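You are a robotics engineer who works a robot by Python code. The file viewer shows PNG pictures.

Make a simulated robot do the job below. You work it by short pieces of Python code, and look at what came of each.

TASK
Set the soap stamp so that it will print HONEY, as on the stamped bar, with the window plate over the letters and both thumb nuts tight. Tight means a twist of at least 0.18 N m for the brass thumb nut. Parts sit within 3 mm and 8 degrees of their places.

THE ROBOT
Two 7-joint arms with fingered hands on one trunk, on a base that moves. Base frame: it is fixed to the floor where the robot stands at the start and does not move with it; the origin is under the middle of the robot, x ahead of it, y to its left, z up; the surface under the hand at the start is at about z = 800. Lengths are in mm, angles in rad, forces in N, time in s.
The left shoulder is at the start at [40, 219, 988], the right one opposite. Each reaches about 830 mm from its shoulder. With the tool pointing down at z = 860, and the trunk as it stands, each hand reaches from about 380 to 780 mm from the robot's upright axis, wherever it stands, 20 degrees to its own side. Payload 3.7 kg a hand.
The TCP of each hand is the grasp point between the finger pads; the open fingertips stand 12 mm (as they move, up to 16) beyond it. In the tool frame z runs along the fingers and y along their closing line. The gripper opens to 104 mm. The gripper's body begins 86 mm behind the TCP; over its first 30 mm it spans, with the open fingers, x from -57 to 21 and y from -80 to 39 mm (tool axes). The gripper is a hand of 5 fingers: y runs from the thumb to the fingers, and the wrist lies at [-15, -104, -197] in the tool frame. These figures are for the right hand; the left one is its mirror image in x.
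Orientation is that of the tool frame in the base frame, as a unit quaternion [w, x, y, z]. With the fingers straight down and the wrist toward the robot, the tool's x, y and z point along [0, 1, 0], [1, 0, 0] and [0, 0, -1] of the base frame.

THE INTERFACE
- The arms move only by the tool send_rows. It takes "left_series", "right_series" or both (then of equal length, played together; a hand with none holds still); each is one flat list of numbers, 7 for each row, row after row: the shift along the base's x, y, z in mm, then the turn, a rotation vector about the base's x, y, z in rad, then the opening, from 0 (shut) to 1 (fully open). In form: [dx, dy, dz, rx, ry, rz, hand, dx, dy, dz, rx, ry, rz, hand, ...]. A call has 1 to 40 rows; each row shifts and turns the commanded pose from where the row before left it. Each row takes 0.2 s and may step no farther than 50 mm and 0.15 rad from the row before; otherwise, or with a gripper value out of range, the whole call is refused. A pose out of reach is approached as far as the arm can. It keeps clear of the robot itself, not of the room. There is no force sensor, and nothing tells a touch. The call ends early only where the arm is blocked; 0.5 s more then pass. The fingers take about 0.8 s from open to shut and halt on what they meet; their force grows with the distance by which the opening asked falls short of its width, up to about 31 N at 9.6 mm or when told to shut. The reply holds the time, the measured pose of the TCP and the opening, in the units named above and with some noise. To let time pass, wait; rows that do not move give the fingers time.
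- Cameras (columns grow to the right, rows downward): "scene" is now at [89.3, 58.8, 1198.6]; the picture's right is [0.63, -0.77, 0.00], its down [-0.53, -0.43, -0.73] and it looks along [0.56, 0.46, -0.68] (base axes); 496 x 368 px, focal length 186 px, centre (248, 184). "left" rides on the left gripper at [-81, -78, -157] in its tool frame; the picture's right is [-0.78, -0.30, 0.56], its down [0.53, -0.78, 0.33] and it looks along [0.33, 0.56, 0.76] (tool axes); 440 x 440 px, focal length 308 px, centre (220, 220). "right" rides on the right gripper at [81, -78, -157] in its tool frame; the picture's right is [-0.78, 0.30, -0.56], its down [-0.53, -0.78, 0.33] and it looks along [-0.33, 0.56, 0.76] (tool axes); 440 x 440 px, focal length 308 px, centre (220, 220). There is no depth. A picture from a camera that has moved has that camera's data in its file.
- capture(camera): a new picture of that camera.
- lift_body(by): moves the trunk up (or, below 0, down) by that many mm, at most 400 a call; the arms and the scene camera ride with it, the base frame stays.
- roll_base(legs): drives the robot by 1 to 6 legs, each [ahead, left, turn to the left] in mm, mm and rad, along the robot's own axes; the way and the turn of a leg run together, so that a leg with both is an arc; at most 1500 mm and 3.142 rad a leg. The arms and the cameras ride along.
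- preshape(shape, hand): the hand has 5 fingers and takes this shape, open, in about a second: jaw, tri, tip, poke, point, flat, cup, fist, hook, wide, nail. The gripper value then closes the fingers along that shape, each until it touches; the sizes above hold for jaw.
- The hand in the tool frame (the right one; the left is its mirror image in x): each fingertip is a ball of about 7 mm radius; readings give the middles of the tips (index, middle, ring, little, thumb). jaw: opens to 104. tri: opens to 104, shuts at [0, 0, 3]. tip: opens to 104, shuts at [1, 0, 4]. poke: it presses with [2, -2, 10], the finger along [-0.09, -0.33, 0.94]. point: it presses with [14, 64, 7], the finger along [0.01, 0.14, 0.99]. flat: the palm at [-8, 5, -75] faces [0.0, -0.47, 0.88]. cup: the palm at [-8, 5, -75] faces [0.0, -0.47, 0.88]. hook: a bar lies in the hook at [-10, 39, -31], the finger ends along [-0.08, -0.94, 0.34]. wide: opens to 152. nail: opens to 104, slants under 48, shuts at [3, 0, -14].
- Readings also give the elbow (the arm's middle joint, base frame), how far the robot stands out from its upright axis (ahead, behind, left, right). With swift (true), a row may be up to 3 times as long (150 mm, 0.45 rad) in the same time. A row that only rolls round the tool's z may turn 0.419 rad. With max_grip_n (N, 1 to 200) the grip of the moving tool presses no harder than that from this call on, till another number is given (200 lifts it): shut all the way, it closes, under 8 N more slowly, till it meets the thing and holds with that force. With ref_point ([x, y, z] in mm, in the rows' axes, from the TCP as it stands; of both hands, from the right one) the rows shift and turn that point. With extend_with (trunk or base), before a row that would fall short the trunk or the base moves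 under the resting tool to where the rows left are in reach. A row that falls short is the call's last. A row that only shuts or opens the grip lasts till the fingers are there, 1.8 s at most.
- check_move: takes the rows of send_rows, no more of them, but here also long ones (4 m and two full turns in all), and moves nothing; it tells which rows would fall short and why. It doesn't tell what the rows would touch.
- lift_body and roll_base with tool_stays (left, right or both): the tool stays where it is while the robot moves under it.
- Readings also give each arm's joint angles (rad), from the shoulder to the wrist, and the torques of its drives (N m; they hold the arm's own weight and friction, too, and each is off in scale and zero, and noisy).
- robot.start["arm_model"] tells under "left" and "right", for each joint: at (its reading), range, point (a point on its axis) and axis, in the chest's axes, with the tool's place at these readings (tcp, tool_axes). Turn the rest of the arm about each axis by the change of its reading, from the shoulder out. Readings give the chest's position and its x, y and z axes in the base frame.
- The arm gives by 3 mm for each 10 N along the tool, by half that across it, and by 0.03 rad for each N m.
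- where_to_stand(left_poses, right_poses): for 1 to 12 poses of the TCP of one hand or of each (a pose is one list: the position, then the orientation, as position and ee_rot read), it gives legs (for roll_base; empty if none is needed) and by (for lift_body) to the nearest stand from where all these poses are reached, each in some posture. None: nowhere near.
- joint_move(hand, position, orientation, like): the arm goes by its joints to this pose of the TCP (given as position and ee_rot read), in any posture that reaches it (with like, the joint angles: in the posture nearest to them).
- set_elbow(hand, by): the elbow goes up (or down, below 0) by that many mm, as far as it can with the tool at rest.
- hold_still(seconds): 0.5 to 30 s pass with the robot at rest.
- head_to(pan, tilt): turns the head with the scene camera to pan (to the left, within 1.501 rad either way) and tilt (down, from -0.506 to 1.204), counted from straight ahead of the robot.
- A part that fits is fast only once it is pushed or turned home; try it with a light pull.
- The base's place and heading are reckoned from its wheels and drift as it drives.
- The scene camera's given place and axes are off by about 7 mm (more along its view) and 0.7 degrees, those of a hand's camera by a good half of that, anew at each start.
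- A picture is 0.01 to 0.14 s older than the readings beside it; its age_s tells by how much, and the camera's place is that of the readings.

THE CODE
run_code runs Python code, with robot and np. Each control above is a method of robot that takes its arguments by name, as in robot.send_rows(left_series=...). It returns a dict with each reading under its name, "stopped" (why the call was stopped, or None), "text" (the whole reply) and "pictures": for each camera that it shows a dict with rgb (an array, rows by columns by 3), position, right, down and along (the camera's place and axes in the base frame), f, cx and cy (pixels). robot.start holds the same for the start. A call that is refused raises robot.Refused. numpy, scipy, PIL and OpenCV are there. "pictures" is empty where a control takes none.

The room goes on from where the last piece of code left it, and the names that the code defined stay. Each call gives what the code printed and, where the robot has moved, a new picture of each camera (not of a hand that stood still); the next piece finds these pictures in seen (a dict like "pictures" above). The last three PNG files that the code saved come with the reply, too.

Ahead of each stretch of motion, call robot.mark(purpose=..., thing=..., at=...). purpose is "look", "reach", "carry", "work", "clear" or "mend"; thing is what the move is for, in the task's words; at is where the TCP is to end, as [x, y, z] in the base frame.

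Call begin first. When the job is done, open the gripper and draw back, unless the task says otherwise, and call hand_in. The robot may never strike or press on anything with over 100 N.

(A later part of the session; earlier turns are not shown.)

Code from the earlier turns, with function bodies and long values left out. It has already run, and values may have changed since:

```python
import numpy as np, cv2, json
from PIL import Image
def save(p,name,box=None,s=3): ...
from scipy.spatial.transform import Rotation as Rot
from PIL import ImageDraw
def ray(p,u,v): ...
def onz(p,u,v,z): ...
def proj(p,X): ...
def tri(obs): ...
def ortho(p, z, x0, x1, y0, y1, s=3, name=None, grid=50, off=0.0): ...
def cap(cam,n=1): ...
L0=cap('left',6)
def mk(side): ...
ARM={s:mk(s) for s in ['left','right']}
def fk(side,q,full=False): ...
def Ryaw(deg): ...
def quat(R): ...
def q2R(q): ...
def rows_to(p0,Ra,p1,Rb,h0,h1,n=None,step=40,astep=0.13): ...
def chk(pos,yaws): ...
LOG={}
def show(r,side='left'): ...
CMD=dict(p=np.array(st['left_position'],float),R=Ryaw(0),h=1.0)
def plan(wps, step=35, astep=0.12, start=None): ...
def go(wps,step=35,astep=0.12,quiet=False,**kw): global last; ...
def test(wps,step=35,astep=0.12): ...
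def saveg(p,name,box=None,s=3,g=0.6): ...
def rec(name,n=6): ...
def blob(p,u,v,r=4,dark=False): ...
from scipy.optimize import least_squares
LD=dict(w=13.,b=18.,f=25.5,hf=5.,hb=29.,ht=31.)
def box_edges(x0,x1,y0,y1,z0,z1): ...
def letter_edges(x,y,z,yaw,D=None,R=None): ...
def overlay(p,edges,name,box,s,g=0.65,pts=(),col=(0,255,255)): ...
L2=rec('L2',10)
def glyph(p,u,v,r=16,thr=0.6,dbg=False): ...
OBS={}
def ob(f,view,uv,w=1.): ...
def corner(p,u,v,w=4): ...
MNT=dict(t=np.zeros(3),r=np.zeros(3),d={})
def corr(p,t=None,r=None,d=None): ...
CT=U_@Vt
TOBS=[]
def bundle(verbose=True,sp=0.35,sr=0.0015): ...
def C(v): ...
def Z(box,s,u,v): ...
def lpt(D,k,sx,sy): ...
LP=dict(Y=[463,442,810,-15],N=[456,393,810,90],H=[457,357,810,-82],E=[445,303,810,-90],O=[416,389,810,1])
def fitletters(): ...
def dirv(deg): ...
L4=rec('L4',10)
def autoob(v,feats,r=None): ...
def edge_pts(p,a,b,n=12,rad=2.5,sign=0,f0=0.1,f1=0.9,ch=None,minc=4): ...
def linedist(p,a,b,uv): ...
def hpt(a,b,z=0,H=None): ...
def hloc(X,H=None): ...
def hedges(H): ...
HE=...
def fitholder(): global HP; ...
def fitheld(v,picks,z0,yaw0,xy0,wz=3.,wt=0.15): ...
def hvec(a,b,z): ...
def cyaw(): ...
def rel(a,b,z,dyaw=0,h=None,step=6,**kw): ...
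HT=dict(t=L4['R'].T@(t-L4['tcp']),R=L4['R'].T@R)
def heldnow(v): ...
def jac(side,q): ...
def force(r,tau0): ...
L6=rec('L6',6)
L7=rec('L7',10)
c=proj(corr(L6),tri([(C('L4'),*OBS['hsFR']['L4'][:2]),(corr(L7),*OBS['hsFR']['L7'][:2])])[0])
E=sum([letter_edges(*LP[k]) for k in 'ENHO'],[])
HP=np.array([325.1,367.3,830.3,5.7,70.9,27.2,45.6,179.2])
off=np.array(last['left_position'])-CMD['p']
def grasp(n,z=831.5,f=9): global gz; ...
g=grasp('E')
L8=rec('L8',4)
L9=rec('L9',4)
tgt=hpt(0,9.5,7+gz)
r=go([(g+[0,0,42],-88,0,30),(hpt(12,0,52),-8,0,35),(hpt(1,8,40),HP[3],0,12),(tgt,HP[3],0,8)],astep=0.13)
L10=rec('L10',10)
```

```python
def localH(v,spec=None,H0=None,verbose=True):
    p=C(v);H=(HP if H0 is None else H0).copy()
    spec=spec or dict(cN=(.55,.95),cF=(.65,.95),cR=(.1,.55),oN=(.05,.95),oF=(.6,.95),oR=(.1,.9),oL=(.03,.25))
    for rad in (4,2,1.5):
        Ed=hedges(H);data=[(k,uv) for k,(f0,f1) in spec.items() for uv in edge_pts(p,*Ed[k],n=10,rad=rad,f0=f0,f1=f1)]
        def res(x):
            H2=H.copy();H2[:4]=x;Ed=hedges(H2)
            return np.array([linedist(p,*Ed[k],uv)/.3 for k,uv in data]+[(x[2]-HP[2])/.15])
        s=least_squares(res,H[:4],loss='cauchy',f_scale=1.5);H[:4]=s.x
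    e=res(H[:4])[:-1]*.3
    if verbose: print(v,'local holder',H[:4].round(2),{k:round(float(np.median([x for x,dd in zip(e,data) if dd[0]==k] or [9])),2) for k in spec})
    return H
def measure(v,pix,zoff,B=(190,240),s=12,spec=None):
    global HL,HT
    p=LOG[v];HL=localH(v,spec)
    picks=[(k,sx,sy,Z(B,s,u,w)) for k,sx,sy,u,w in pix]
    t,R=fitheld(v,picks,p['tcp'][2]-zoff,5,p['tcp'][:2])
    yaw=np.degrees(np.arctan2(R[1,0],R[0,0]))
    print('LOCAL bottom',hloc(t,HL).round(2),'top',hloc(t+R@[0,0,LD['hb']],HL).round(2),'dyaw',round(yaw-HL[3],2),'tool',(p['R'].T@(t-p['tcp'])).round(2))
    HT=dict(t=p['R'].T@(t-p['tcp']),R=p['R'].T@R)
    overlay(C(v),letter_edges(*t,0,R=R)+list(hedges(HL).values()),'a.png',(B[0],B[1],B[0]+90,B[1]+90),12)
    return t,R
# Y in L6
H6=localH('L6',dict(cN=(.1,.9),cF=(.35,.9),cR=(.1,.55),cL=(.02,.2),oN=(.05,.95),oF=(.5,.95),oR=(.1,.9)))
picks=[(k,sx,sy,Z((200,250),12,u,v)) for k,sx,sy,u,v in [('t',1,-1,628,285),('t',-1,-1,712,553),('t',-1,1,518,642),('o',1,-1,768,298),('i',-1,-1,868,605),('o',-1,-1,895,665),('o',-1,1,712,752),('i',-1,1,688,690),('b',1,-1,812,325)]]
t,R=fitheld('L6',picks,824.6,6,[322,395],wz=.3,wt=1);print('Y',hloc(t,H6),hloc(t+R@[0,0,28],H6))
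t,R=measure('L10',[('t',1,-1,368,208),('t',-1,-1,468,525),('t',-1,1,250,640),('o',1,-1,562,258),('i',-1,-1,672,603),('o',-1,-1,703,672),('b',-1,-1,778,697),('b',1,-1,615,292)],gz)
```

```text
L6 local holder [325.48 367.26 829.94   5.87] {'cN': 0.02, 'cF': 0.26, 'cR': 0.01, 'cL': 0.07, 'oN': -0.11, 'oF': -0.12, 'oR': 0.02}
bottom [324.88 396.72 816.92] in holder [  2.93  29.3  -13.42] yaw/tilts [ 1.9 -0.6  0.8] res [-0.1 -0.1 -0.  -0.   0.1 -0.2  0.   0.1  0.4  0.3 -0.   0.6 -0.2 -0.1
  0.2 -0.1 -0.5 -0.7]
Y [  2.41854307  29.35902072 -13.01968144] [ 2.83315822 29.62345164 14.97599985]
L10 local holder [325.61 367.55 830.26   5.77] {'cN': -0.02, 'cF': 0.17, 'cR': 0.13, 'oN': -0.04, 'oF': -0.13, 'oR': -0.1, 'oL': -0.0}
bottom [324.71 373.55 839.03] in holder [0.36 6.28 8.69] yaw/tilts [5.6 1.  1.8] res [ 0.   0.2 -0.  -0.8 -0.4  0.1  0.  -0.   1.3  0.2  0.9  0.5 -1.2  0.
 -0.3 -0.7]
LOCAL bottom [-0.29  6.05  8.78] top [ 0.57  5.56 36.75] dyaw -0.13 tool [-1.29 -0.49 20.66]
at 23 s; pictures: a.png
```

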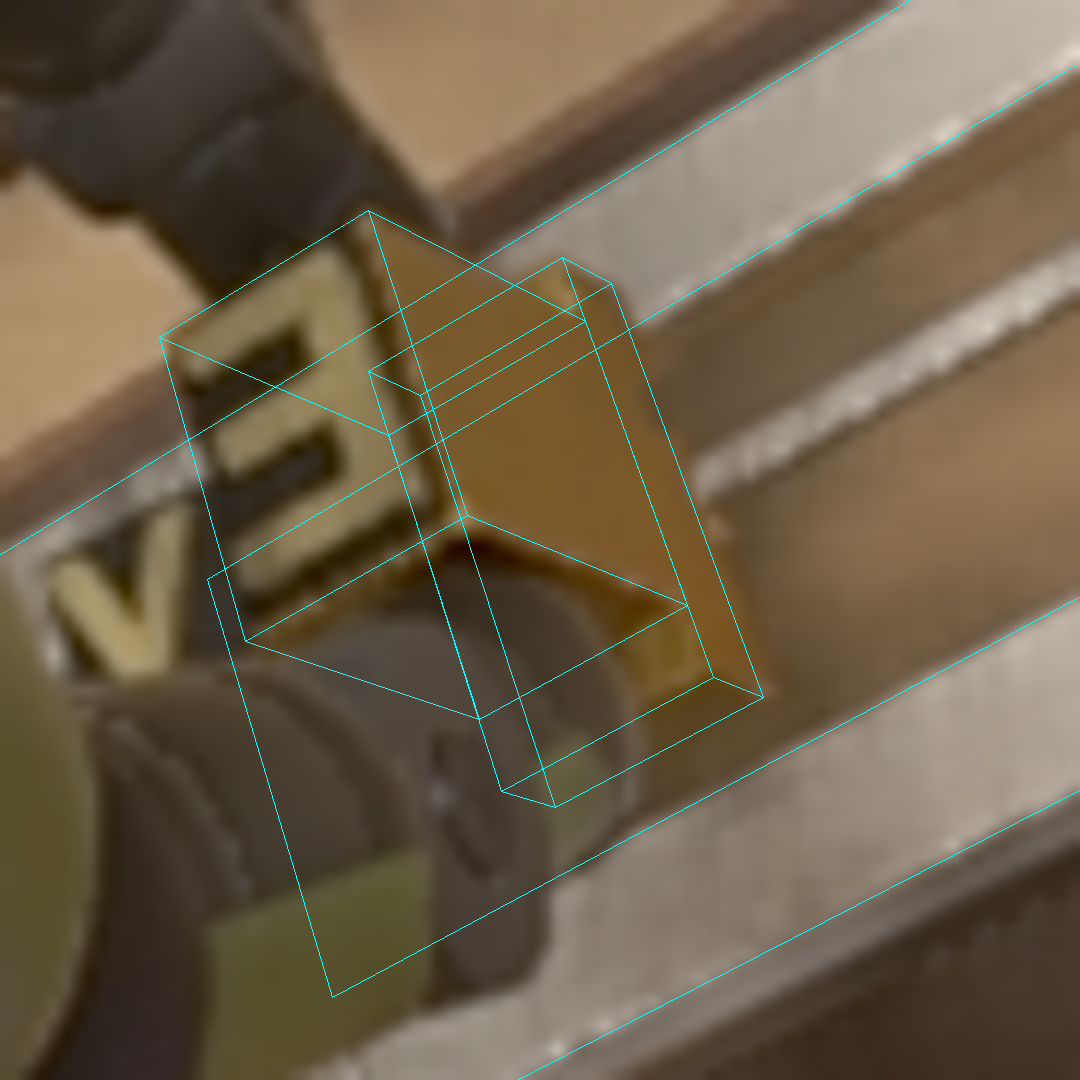

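```python
tau0=np.array(last['left_joint torques']);p0=CMD['p'].copy()
r=go([(p0+hvec(0.2,3,-6),None,0,6),(p0+hvec(0.2,3,-13),None,0,2.4)])
print(force(r,tau0))
L11=rec('L11',8)
H=localH('L11');t,R=heldnow('L11');print(hloc(t,H))
overlay(C('L11'),letter_edges(*t,0,R=R)+list(hedges(H).values()),'a.png',(190,240,280,330),12)
saveg(L11,'b.png',(190,240,280,330),12,0.6)
```

```text
t 24.0 stopped None pos [325.6, 378.5, 845.3] yaw 5.9 zax [-0.002  0.004 -1.   ] w 15.0
 tips [[-0.7, 12.5, 4.1], [8.0, -2.5, -58.0], [24.8, -4.9, -64.7], [36.2, -6.0, -70.6], [-0.3, -13.9, 2.9]] 
 q [-0.201, 1.122, 0.742, 2.443, 1.21, -1.733, 0.602] elbow [28.2, 512.5, 863.5] 
 tau [4.11, 12.48, 5.47, 0.17, -0.52, 0.75, -0.02] chest [0.8, 2.1, 988.7] base [2.3, -0.8, 0.003]
[ 1.5  0.2 -1.9]
L11 local holder [326.69 368.07 829.52   5.78] {'cN': -0.01, 'cF': 0.18, 'cR': 0.0, 'oN': -0.0, 'oF': -0.13, 'oR': -0.0, 'oL': 0.01}
[-0.54093574  9.27764576 -4.88932747]
at 24 s; pictures: scene, left, a.png, b.png
```

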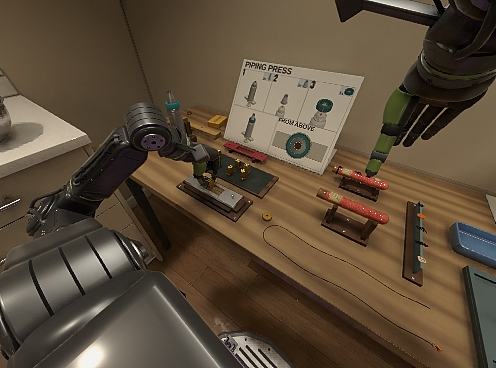

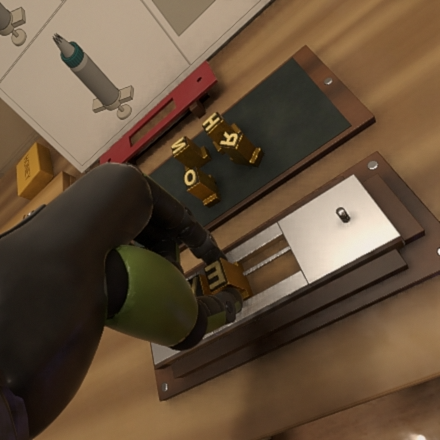

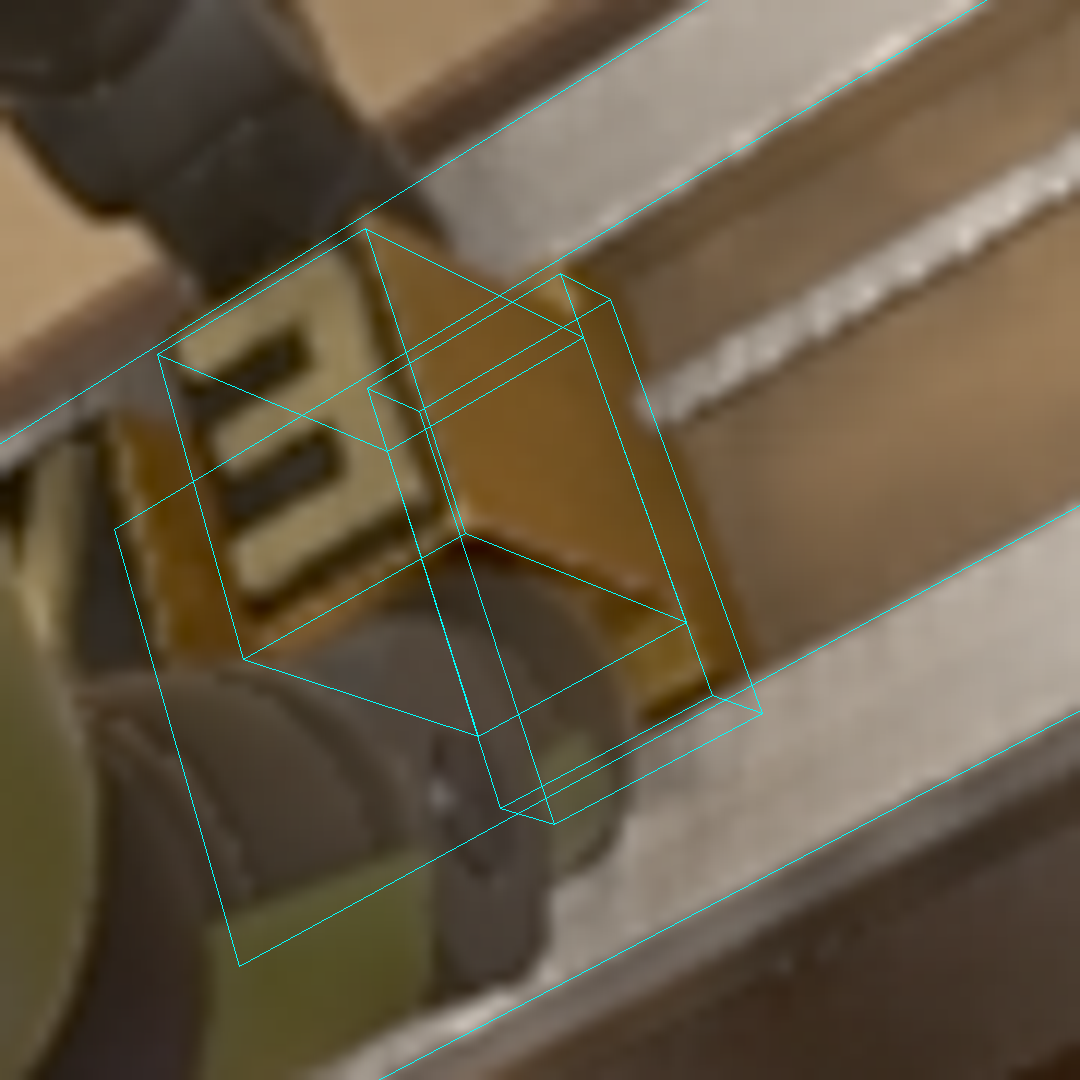

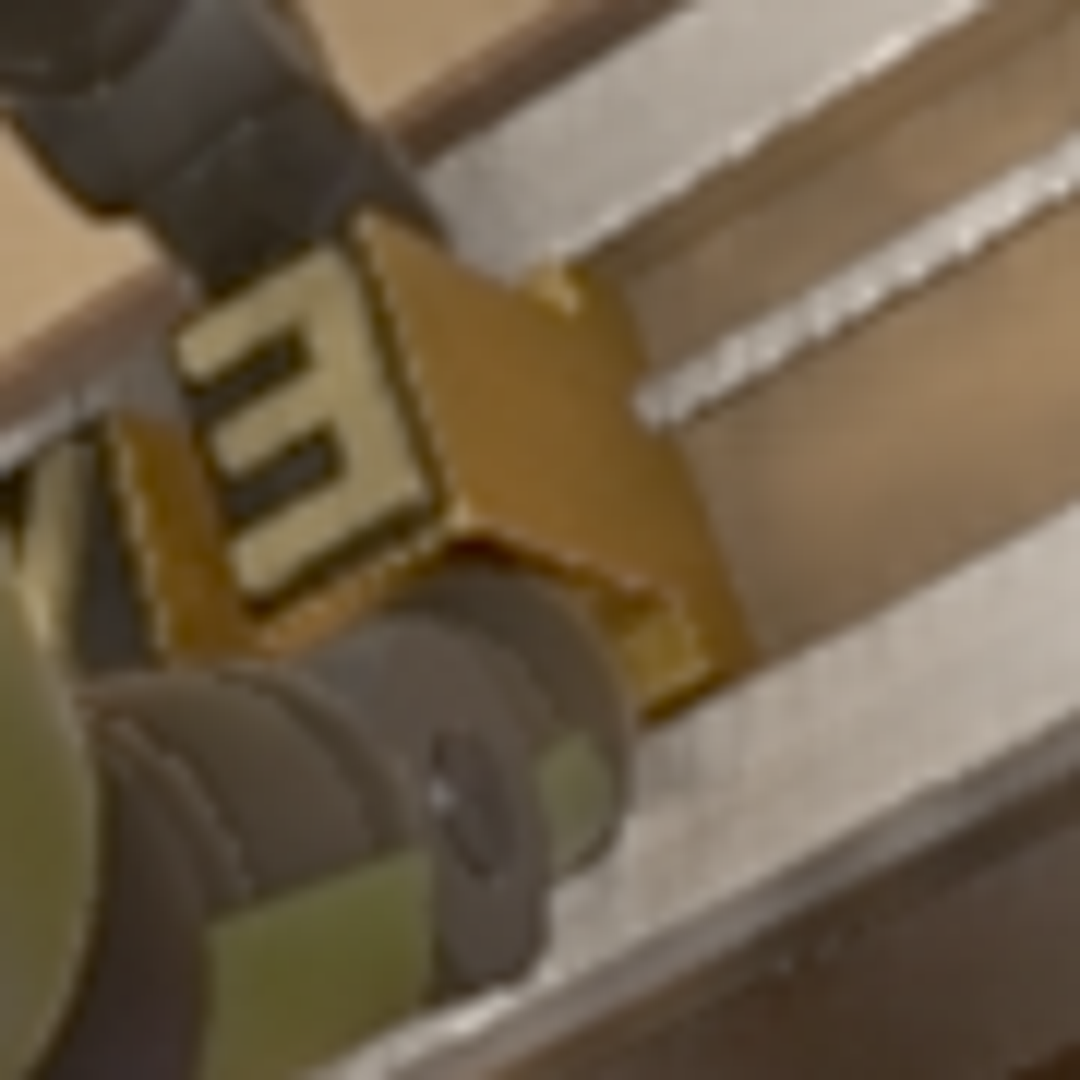

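```python
def camR(p):
    Cm=np.array([p['right'],p['down'],p['along']]).T;U_,_,Vt=np.linalg.svd(Cm);return U_@Vt@CT.T
ms=np.array([LOG[v]['R'].T@(LOG[v]['position']-LOG[v]['tcp']) for v in LOG]);print(ms.mean(0),ms.std(0));CM=ms.mean(0)
def fixview(p):
    p['tcp_read']=p.get('tcp_read',p['tcp']);p['R']=camR(p);p['tcp']=p['position']-p['R']@CM
for v in LOG: fixview(LOG[v])
_rec=rec
def rec(name,n=6):
    p=_rec(name,n);fixview(p);return p
TOBS[:]=[('L2',L2['tips'][0],np.array([180+280/9,230+115/9]),0.3)]
gz=L8['tcp'][2]-LP['E'][2];print(gz)
t,R=measure('L10',[('t',1,-1,368,208),('t',-1,-1,468,525),('t',-1,1,250,640),('o',1,-1,562,258),('i',-1,-1,672,603),('o',-1,-1,703,672),('b',-1,-1,778,697),('b',1,-1,615,292)],gz)
def status(v,spec=None,box=(190,240,280,330),s=12):
    H=localH(v,spec);t,R=heldnow(v);print('held at',hloc(t,H).round(2))
    overlay(C(v),letter_edges(*t,0,R=R)+list(hedges(H).values()),'a.png',box,s);saveg(LOG[v],'b.png',box,s,0.6)
    return hloc(t,H)
e=status('L11')
tau0=np.array(last['left_joint torques'])
r=rel(0,14.9-e[1],-0.3,step=2);print(force(r,tau0))
L12=rec('L12',8);e=status('L12')
```

```text
[ -81.94863879  -77.03057802 -157.28988281] [1.05061112 0.81224416 0.67692239]
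19.671050491201527
L10 local holder [325.61 367.55 830.26   5.77] {'cN': -0.02, 'cF': 0.17, 'cR': 0.13, 'oN': -0.04, 'oF': -0.13, 'oR': -0.1, 'oL': -0.0}
bottom [324.13 372.85 840.41] in holder [-0.3   5.65 10.06] yaw/tilts [5.9 1.1 1.8] res [-0.1 -0.   0.1 -0.9 -0.5  0.2  0.  -0.1  1.5  0.3  1.1  0.6 -1.   0.1
 -0.3 -0.8]
LOCAL bottom [-0.94  5.42 10.15] top [-0.07  4.87 38.13] dyaw 0.11 tool [-2.03 -0.7  19.96]
L11 local holder [326.69 368.07 829.52   5.78] {'cN': -0.01, 'cF': 0.18, 'cR': 0.0, 'oN': -0.0, 'oF': -0.13, 'oR': -0.0, 'oL': 0.01}
held at [-0.49  8.11 -3.25]
t 25.3 stopped None pos [324.4, 384.9, 845.6] yaw 5.9 zax [-0.002  0.004 -1.   ] w 15.0
 tips [[-0.7, 12.5, 4.1], [8.0, -2.5, -58.0], [24.8, -4.9, -64.7], [36.2, -6.0, -70.6], [-0.3, -13.9, 2.9]] 
 q [-0.208, 1.101, 0.764, 2.431, 1.21, -1.742, 0.567] elbow [23.4, 507.7, 858.1] 
 tau [3.43, 12.98, 5.86, 0.42, -0.55, 0.63, -0.05] chest [0.8, 2.0, 988.7] base [2.3, -0.8, 0.003]
[-2.7  0.8  0.9]
L12 local holder [323.92 368.33 830.22   5.93] {'cN': -0.01, 'cF': 0.18, 'cR': 0.05, 'oN': -0.09, 'oF': -0.11, 'oR': -0.01, 'oL': -0.02}
held at [-0.44 14.29 -4.02]
at 25 s; pictures: scene, left, a.png, b.png
```

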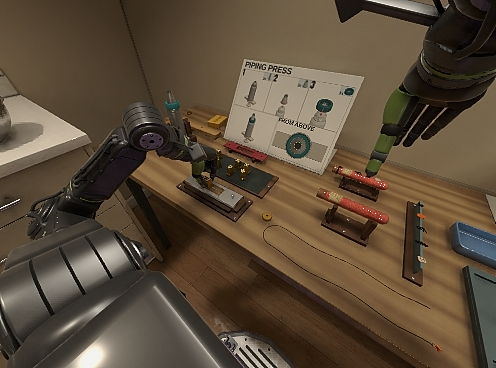

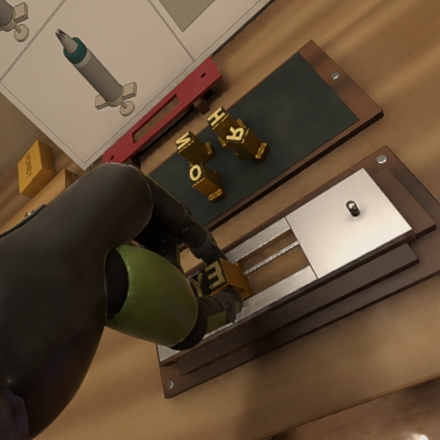

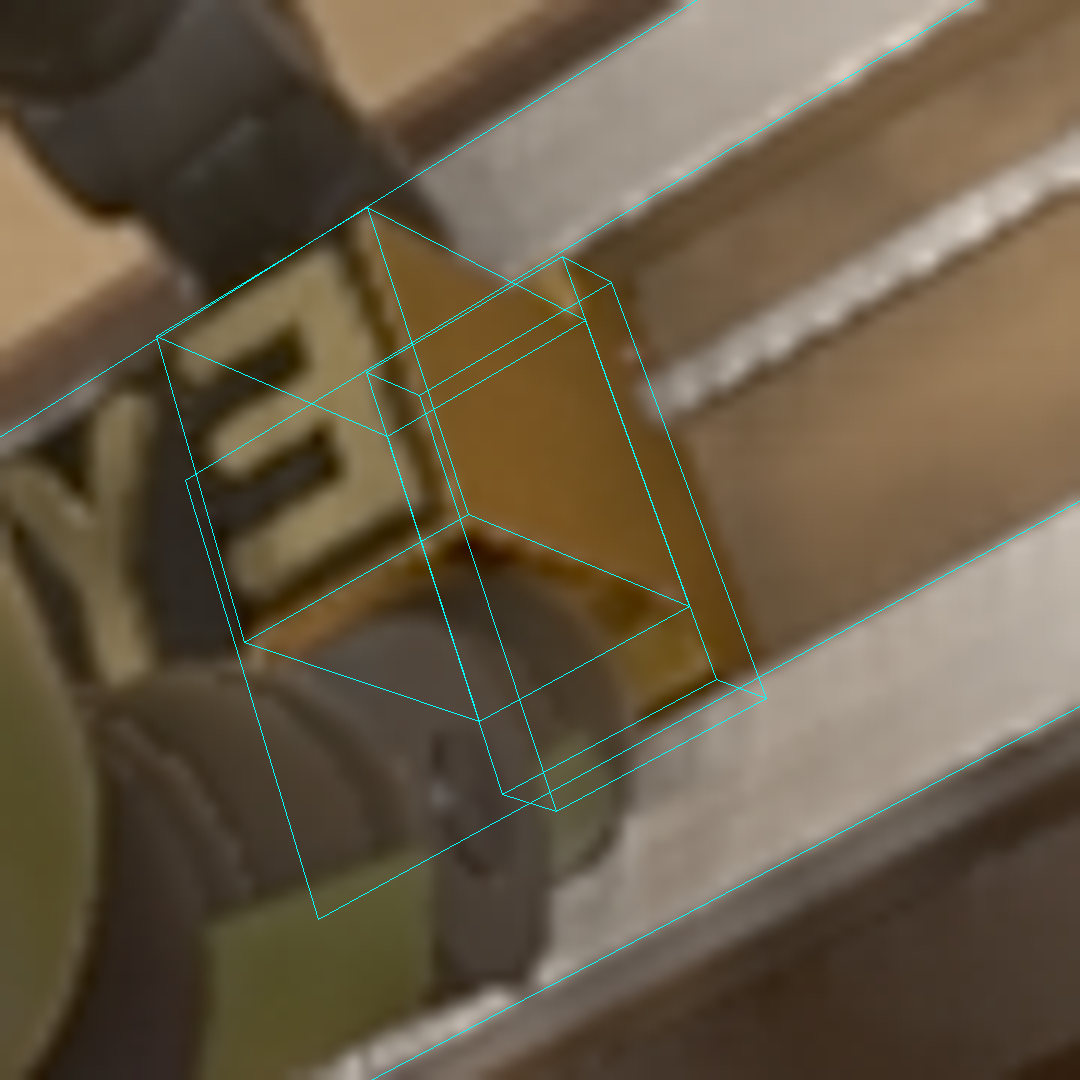

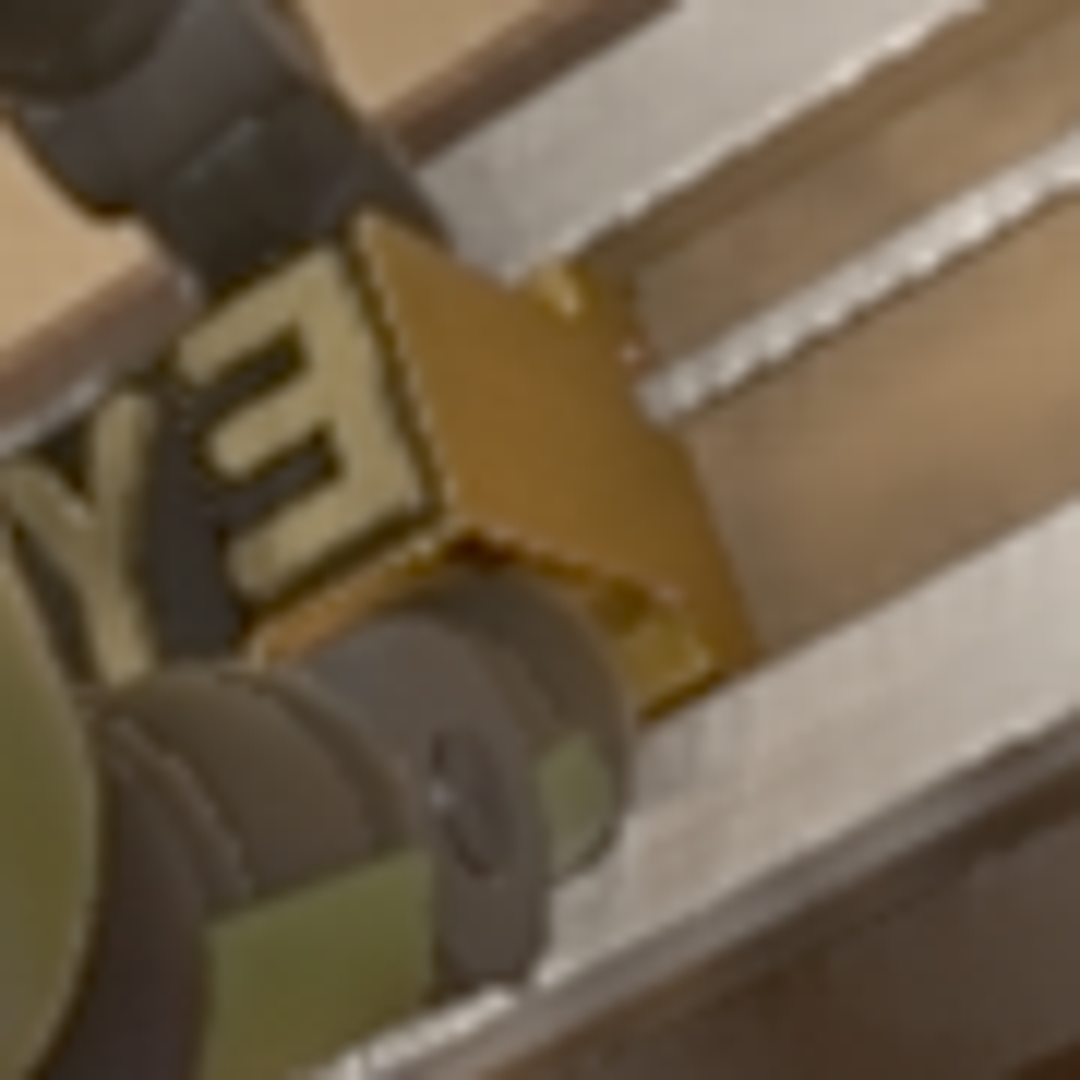

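```python
def ik(q,p,R,chest=(1,1.7,988),side='left',it=30):
    q=np.array(q,float);m=ARM[side]
    for i in range(it):
        pc,Rc,pts,axs=fk(side,q,True)
        e=np.concatenate([(np.array(p)-chest-pc)/1000,Rot.from_matrix(R@Rc.T).as_rotvec()*0.3])
        J=np.array([np.concatenate([np.cross(a,(pc-pt)/1000),a*0.3]) for a,pt in zip(axs,pts)]).T
        q=np.clip(q+J.T@np.linalg.solve(J@J.T+1e-4*np.eye(6),e),m['rng'][:,0],m['rng'][:,1])
        if np.linalg.norm(e)<1e-4: break
    return q,pts+chest,np.linalg.norm(e)
def sim(q,path,chest=(1,1.7,988),n=6):
    pc,Rc=fk('left',q);pc=pc+chest;y0=np.degrees(np.arctan2(Rc[1,1],Rc[0,1]))
    for p,y in path:
        for k in range(1,n+1):
            q,pts,e=ik(q,pc+(np.array(p)-pc)*k/n,Ryaw(y0+(y-y0)*k/n),chest)
        print(p,y,'q',q.round(2),'elbow',pts[3].round(),'wrist',pts[5].round(),'err',round(e*1000,1))
        pc=np.array(p,float);y0=y
    return q
q=last['left_joint angles']
sim(q,[([324,385,885],6),([400,335,892],-55),([447,300,866],-91)])
sim(q,[([324,385,885],6),([390,390,892],40),([430,390,885],70),([459,391,866],93),([459,391,831],93)])
print(last['text'].split('\n')[-8:])
```

```text
[324, 385, 885] 6 q [-0.13  1.21  0.8   2.39  1.33 -1.78  0.61] elbow [ 41. 520. 889.] wrist [ 218.  389. 1082.] err 0.1
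[400, 335, 892] -55 q [-0.19  1.83  0.32  1.89  2.23 -1.08 -0.65] elbow [  75.  524. 1071.] wrist [ 352.  429. 1089.] err 0.0
[447, 300, 866] -91 q [-0.79  2.16  0.66  1.53  2.64 -1.24 -1.45] elbow [ 183.  476. 1109.] wrist [ 464.  404. 1063.] err 0.0
[324, 385, 885] 6 q [-0.13  1.21  0.8   2.39  1.33 -1.78  0.61] elbow [ 41. 520. 889.] wrist [ 218.  389. 1082.] err 0.1
[390, 390, 892] 40 q [-0.24  1.81  0.5   2.24  1.27 -1.55  1.46] elbow [  78.  524. 1068.] wrist [ 300.  334. 1089.] err 0.0
[430, 390, 885] 70 q [-0.53  2.19  0.57  2.01  1.44 -1.57  2.01] elbow [ 153.  470. 1148.] wrist [ 380.  297. 1082.] err 0.0
[459, 391, 866] 93 q [-0.73  2.38  0.61  1.75  1.61 -1.64  2.3 ] elbow [ 211.  430. 1155.] wrist [ 449.  286. 1063.] err 0.0
[459, 391, 831] 93 q [-0.8   2.38  0.59  1.78  1.58 -1.58  2.36] elbow [ 221.  430. 1143.] wrist [ 449.  286. 1028.] err 0.1
['right_elbow: [307.9, -250.4, 1153.8]', "left joints allow a turn about the tool's z of: [2.269, -2.443]", 'trunk travel left (down, up): [-225.0, 246.0]', 'robot x, y, heading: [2.3, -0.8, 0.003]', 'stands out: [499.0, 428.0, 585.0, 308.0]', 'chest position: [0.8, 2.0, 988.7]', 'chest axes: [[1.0, 0.0, -0.0004], [0.0, 1.0, -0.002], [0.0004, 0.002, 1.0]]', 'head pan, tilt: [0.686, 0.752]']
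at 25 s; pictures: none, as the robot has not moved
```

```python
def usereading(p):
    # camera pose from the reply's TCP reading (less noisy), orientation from the picture
    p['position']=p['tcp_read']+p['R']@CM;p['tcp']=p['tcp_read']
def release(n,down=0.8):
    robot.mark(purpose='clear',thing='letter '+n,at=(CMD['p']+[0,0,32]).tolist())
    p0=CMD['p'].copy()
    go([(p0+[0,0,-down],None,0),(None,None,0.28)],quiet=True)
    return go([(p0+[0,0,12],None,0.30,13),(p0+[0,0,34],None,0.34,22)])
r=release('E');L13=rec('L13',8)
eN=np.array(LP['N'][:2]+[0])
robot.mark(purpose='reach',thing='letter N',at=(eN+[0,0,864]).tolist())
r=go([([410,390,892],55,0.34),(eN+[0,0,864],92.8,0.34)],astep=0.14)
L14=rec('L14',10)
saveg(L13,'a.png',(185,245,295,345),10)
E=sum([letter_edges(*LP[k]) for k in 'NHO'],[])
overlay(C('L14'),E,'b.png',(0,0,440,440),2.5)
```

```text
t 27.6 stopped None pos [323.1, 385.4, 878.9] yaw 5.9 zax [-0.002  0.004 -1.   ] w 37.3
 tips [[0.3, 25.3, 3.1], [8.8, -4.3, -46.9], [25.7, -7.2, -55.4], [37.0, -8.8, -61.2], [-0.6, -25.6, 3.4]] 
 q [-0.136, 1.199, 0.789, 2.396, 1.316, -1.778, 0.614] elbow [37.9, 522.8, 889.1] 
 tau [3.3, 13.2, 5.71, -0.34, -0.42, 0.54, 0.0] chest [0.8, 2.0, 988.7] base [2.3, -0.8, 0.003]
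t 30.6 stopped None pos [460.7, 389.4, 864.3] yaw 92.9 zax [ 0.002  0.002 -1.   ] w 37.3
 tips [[0.3, 25.3, 3.1], [8.8, -4.3, -46.9], [25.7, -7.2, -55.4], [37.0, -8.8, -61.2], [-0.6, -25.6, 3.4]] 
 q [-0.726, 2.393, 0.606, 1.758, 1.623, -1.635, 2.309] elbow [211.4, 426.5, 1157.2] 
 tau [13.17, 6.24, 5.68, -2.14, -0.66, -0.41, 0.0] chest [1.7, 2.0, 986.9] base [2.3, -0.8, 0.003]
at 31 s; pictures: scene, left, a.png, b.png
```

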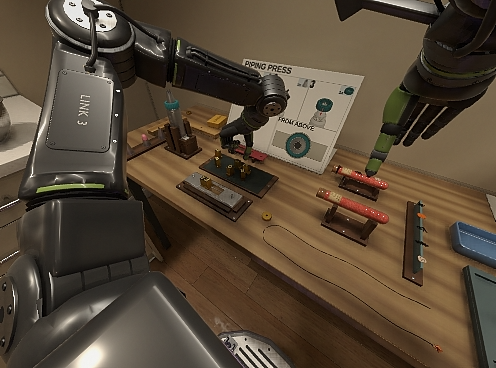

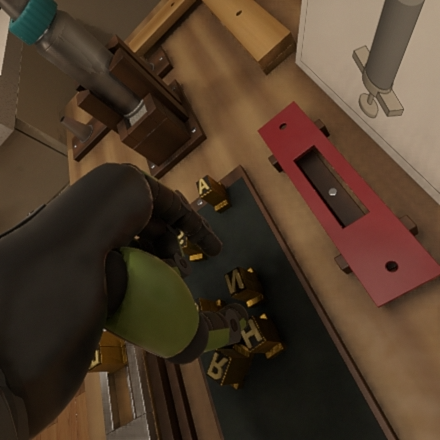

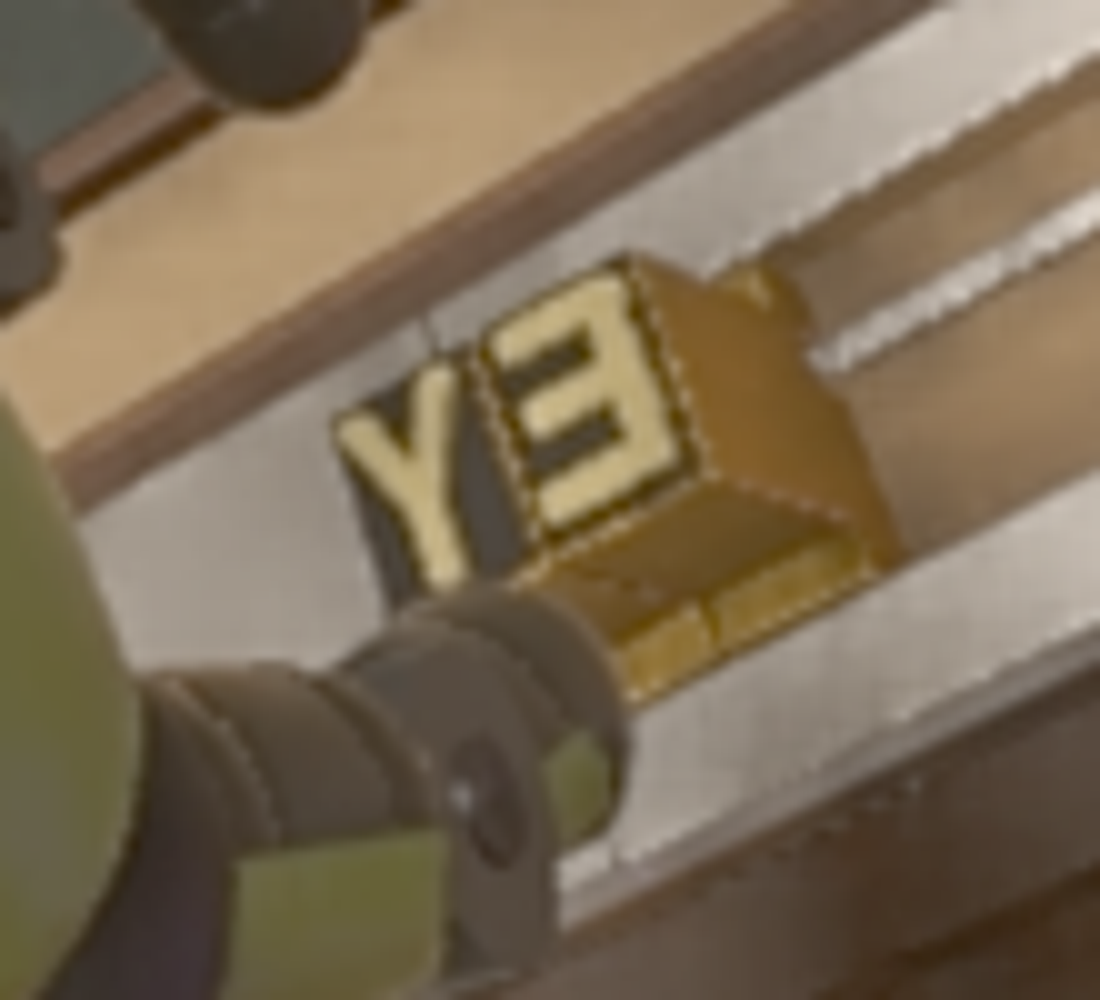

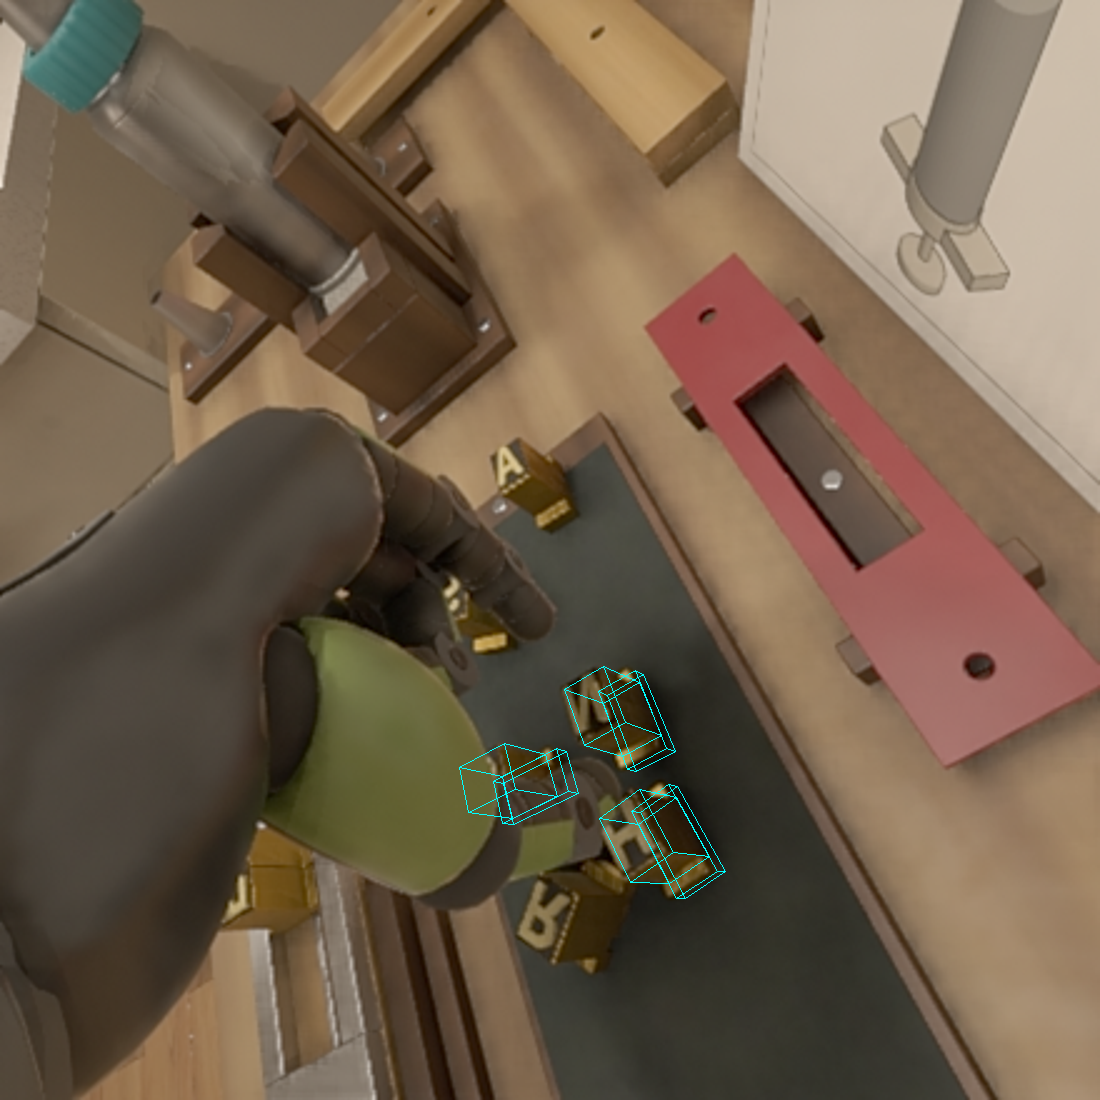

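```python
def toolplane(p,x,name=None,y0=-70,y1=50,z0=-60,z1=25,s=8):
    H=int((z1-z0)*s);W=int((y1-y0)*s)
    ys=y0+(np.arange(W)+.5)/s;zs=z0+(np.arange(H)+.5)/s
    X=np.stack([np.full((H,W),x),np.repeat(ys[None],H,0),np.repeat(zs[:,None],W,1)],-1)@p['R'].T+p['tcp']
    uv=(proj(corr(p),X)-.5).astype(np.float32)
    im=cv2.remap((255*(p['rgb']/255)**.55).astype(np.uint8),uv[...,0],uv[...,1],cv2.INTER_CUBIC)
    I=Image.fromarray(im);d=ImageDraw.Draw(I)
    for y in range(y0,y1,10):
        d.text(((y-y0)*s,2),str(y),fill=(0,255,255))
        for z in range(z0,z1,10):
            c=((y-y0)*s,(z-z0)*s);d.line([(c[0]-3,c[1]),(c[0]+3,c[1])],fill=(0,255,255));d.line([(c[0],c[1]-3),(c[0],c[1]+3)],fill=(0,255,255))
    for z in range(z0,z1,10): d.text((2,(z-z0)*s),str(z),fill=(0,255,255))
    for k in (0,4):
        c=((p['tips'][k][1]-y0)*s,(p['tips'][k][2]-z0)*s);d.ellipse([c[0]-7*s,c[1]-7*s,c[0]+7*s,c[1]+7*s],outline=(255,0,255))
    I.save(name)
toolplane(L10,0,'a.png');toolplane(L10,-8,'b.png')
S=cap('scene',4);save(S,'c.png',(200,100,280,190),11)
```

```text
at 31 s; pictures: a.png, b.png, c.png
```

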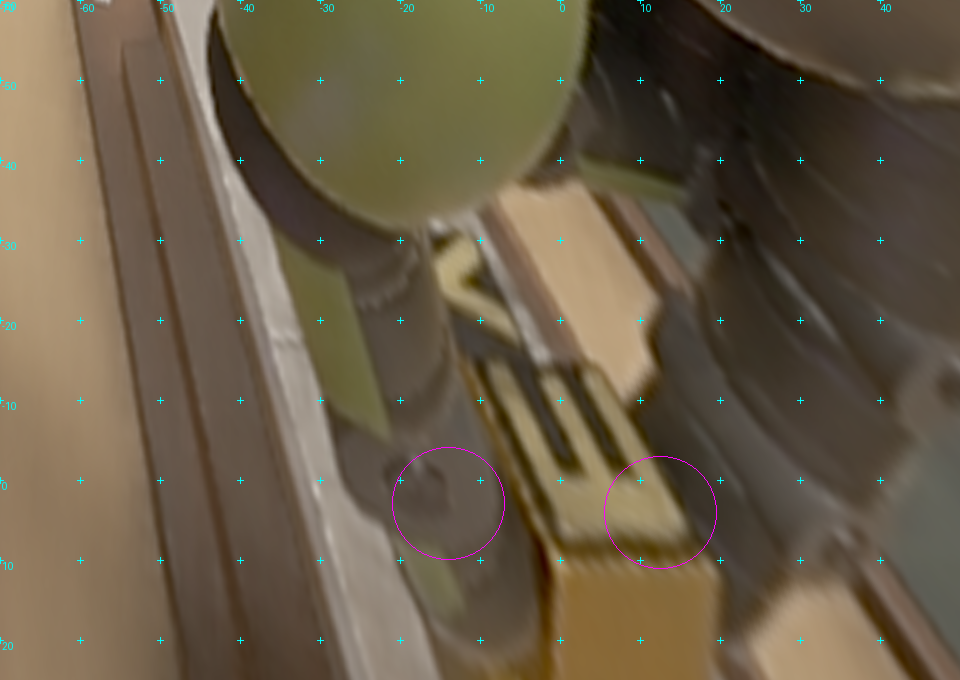

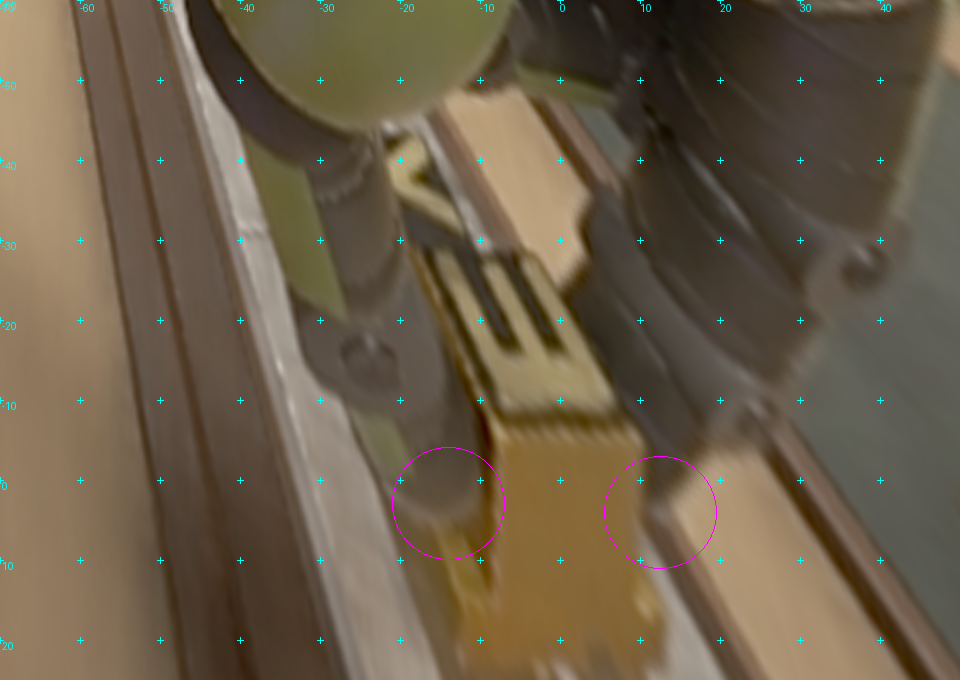

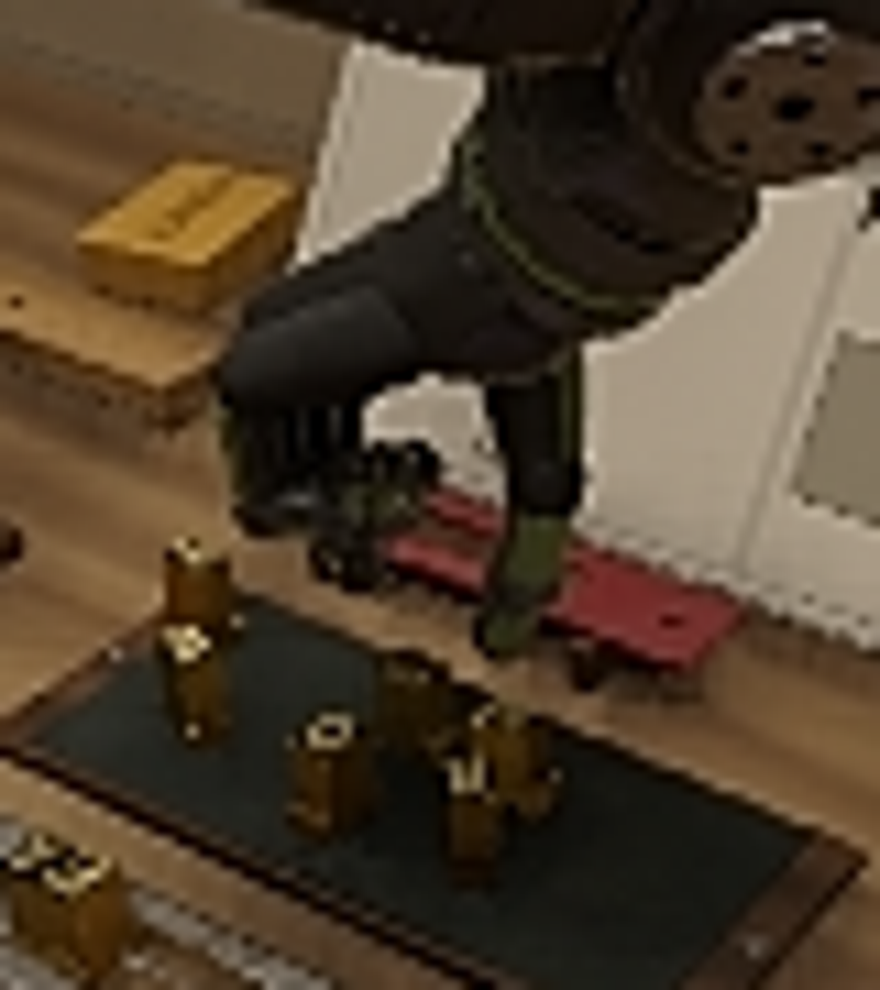

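```python
autoob('L14',['gN','gR','phR','msL'])
ob('phL','L14',blob(L14,283,126.5,5,True));ob('phL','L0',blob(L0,247.3,244.3,4,True))
autoob('L10',['gN','gH','gO','phR','msR','hsNL','hsFR'])
autoob('L13',['gN','gH','gO','phR','msR','hsNL','hsFR'])
autoob('L9',['gH','gO','gR','hsFR'])
bundle(False,sp=0.6)
print(np.std([d[:3] for d in MNT['d'].values()],0))
for v in LOG: LOG[v].setdefault('pos_pic',LOG[v]['position'].copy());usereading(LOG[v])
bundle(True,sp=0.6)
print(np.std([d[:3] for d in MNT['d'].values()],0))
```

```text
gN L14 [234.4 282.1] [-2.2  0.3]
gR L14 [216.4 367.3] [-3.2 -0.4]
phR L14 [391.6 266.6] [-3.4 -0.4]
msL L14 [200.3 202.7] [ 1.5 -1.1]
gN L10 [186.  154.4] [-0.1 -0.3]
gH L10 [217.6 132.2] [-0.  -0.2]
gO L10 [197.7 186. ] [-0.2 -0.3]
phR L10 [205.1  89.6] [ 0.  -0.4]
msR L10 [330.2  94.6] [-0.4 -0.6]
hsNL L10 [174.5 386.1] [-0.5 -0.9]
hsFR L10 [372.4 176.8] [-0.3  0.1]
gN L13 [206.  158.6] [-1.   0.9]
gH L13 [237.3 137.6] [-1.  1.]
gO L13 [218.9 189.1] [-1.1  0.8]
phR L13 [221.3  95.4] [-1.   0.8]
msR L13 [345.8 101.9] [-1.6  0.8]
hsNL L13 [198.3 380.7] [-1.   0.6]
hsFR L13 [389.  180.7] [-1.6  1. ]
gH L9 [233.4 382.3] [ 3.2 -0.2]
gO L9 [334.5 424.8] [ 3.  -1.2]
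gR L9 [272.7 336.7] [ 2.7 -0.8]
hsFR L9 [321.5 188.7] [ 1.7 -0.4]
mount [-1.71 -0.68 -2.2 ] [0.53 0.49 1.16] [ 0.04  0.3  -0.3 ] [0.13 0.11 0.14]
rms 0.22 [('matFR', 'L0', [0.8, 0.3]), ('matFR', 'L1', [1.2, 0.4]), ('matFR', 'L2', [-1.3, -0.2]), ('matNL', 'L0', [-0.1, 0.8]), ('tool', 'L2', [-0.7, 0.7])]
[0.49037581 0.39177675 0.39768275]
mount [-1.34 -2.36 -3.03] [0.54 0.51 1.13] [ 0.15  0.27 -0.38] [0.13 0.11 0.14]
rms 0.21 [('matFR', 'L0', [0.8, 0.4]), ('matFR', 'L1', [1.2, 0.4]), ('matFR', 'L2', [-1.3, -0.2]), ('matNL', 'L0', [-0.1, 0.8])]
gY [464.3 441.7 841.3]
gN [457.8 392.3 841.2]
gH [458.  356.1 841.3]
gO [416.9 387.6 841.4]
gE [446.6 300.7 841.4]
gR [427.6 345.1 841.5]
gS [422.  451.3 836. ]
phR [549.7 364.  820.5]
hsFL [346.8 476.1 806.6]
msL [430.8 497.9 807.5]
pdisc [636.4 275.4 860.8]
pg [613.2 365.9 837.3]
matFR [505.2 276.1 808.5]
matNL [382.2 484.7 809.2]
msR [454.  262.9 808.7]
hsNL [279.  468.8 807.2]
cFR [340.2 334.8 831.5]
cNR [313.7 332.4 830.4]
cNL [306.5 401.4 832. ]
sFR [349.5 335.6 830.7]
cFL [333.8 405.7 826.8]
hsFR [367.5 268.3 808.7]
phL [535.4 507.7 820.6]
L0 [ 0.76 -0.16 -0.33] [ 0.04 -0.07 -0.02]
L1 [ 0.11 -0.25 -0.38] [-0.  0.  0.]
L10 [-0.82  0.72  0.27] [0.01 0.01 0.11]
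L13 [ 0.19 -0.49  0.36] [-0.01 -0.   -0.03]
L14 [-0.33 -0.42  0.23] [-0.03  0.02  0.01]
L2 [ 0.81  0.6  -0.35] [-0.   -0.03  0.03]
L3 [0.03 0.36 0.36] [-0.03  0.    0.  ]
L4 [ 0.78 -1.3  -0.07] [-0.1  -0.05  0.05]
L6 [-1.24  0.12  0.35] [ 0.02  0.03 -0.01]
L7 [ 0.34 -0.11 -0.04] [ 0.04  0.02 -0.05]
L9 [-0.99  0.74 -0.39] [ 0.03 -0.02 -0.07]
[0.69399416 0.58561648 0.3071823 ]
at 31 s; pictures: none, as the robot has not moved
```

```python
def rec(name,n=6):
    p=_rec(name,n);fixview(p);p['pos_pic']=p['position'].copy();usereading(p);return p
fitletters();HP[:2]+=[-1.3,1.2]
HE['L10']=dict(cN=(.55,.95),cF=(.65,.95),cR=(.1,.55),oN=(.05,.95),oF=(.6,.95),oR=(.1,.9),oL=(.03,.25));fitholder()
def ttcp(v):
    d=MNT['d'].get(v);return LOG[v]['tcp']+(0 if d is None else d[:3])
off=ttcp('L14')-CMD['p'];print('off',off)
x,y,zb,yaw=LP['N'];g=np.array([x,y,832.3])-off*[1,1,0]+dirv(yaw)*0.3
robot.mark(purpose='reach',thing='letter N',at=g.tolist())
rows,end=plan([(g+dirv(yaw)*3.0+[0,0,19],yaw,0.24,50),(g+dirv(yaw)*3.0+[0,0,4],yaw,0.24,6)])
r=go([(g+dirv(yaw)*3.0+[0,0,19],yaw,0.24,50),(g+dirv(yaw)*3.0+[0,0,4],yaw,0.24,6)])
L15=rec('L15',6)
E=sum([letter_edges(*LP[k]) for k in 'NH'],[])
overlay(C('L15'),E,'a.png',(180,230,300,360),8)
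```

```text
{'w': np.float64(13.88), 'b': np.float64(17.7), 'f': np.float64(26.14), 'hf': np.float64(5.66), 'hb': np.float64(27.99), 'ht': 31.0} {'Y': [463.1, 442.0, 811.7, -19.7], 'N': [457.7, 392.5, 811.7, 92.8], 'H': [457.9, 356.2, 811.7, -79.2], 'E': [447.1, 300.7, 811.7, -90.8], 'O': [417.1, 387.5, 811.7, 0.5]} 0.33055175456290775
HP [323.47 368.41 830.82   6.01  71.06  27.2   45.56 179.32] 0.31
L4 {'cN': 0.24, 'cF': 0.44, 'cR': -0.11, 'cL': 0.26, 'oN': 0.25, 'oF': 0.3, 'oR': -0.06, 'oL': -0.11}
L1 {'cN': 0.42, 'cF': -0.0, 'cR': 0.01, 'cL': 0.01, 'oF': 0.04, 'oL': -0.18}
L0 {'cN': 0.49, 'cF': 0.37, 'cL': -0.12, 'oN': 0.13, 'oF': 0.05, 'oL': -0.49}
L7 {'oF': -0.21, 'oR': 0.0, 'oN': -0.14}
L6 {'cN': -0.51, 'cF': -0.25, 'cR': 0.01, 'oN': -0.75, 'oF': -0.39, 'oR': -0.12}
L10 {'cN': -0.14, 'cF': -0.0, 'cR': 0.14, 'oN': -0.31, 'oF': -0.14, 'oR': 0.01, 'oL': 0.14}
off [ 1.46701953 -2.29781323  0.52518947]
t 31.8 stopped None pos [456.7, 396.7, 836.8] yaw 92.7 zax [ 0.002  0.    -1.   ] w 24.2
 tips [[-1.2, 15.7, 3.3], [8.8, -4.5, -48.0], [24.7, -6.8, -56.2], [37.1, -8.0, -62.2], [-0.8, -17.8, 1.6]] 
 q [-0.775, 2.36, 0.595, 1.778, 1.569, -1.599, 2.339] elbow [216.3, 433.8, 1143.3] 
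 tau [12.34, 7.08, 5.73, -2.43, -0.52, -0.46, 0.05] chest [1.7, 1.9, 986.9] base [2.3, -0.8, 0.003]
at 32 s; pictures: scene, left, a.png
```

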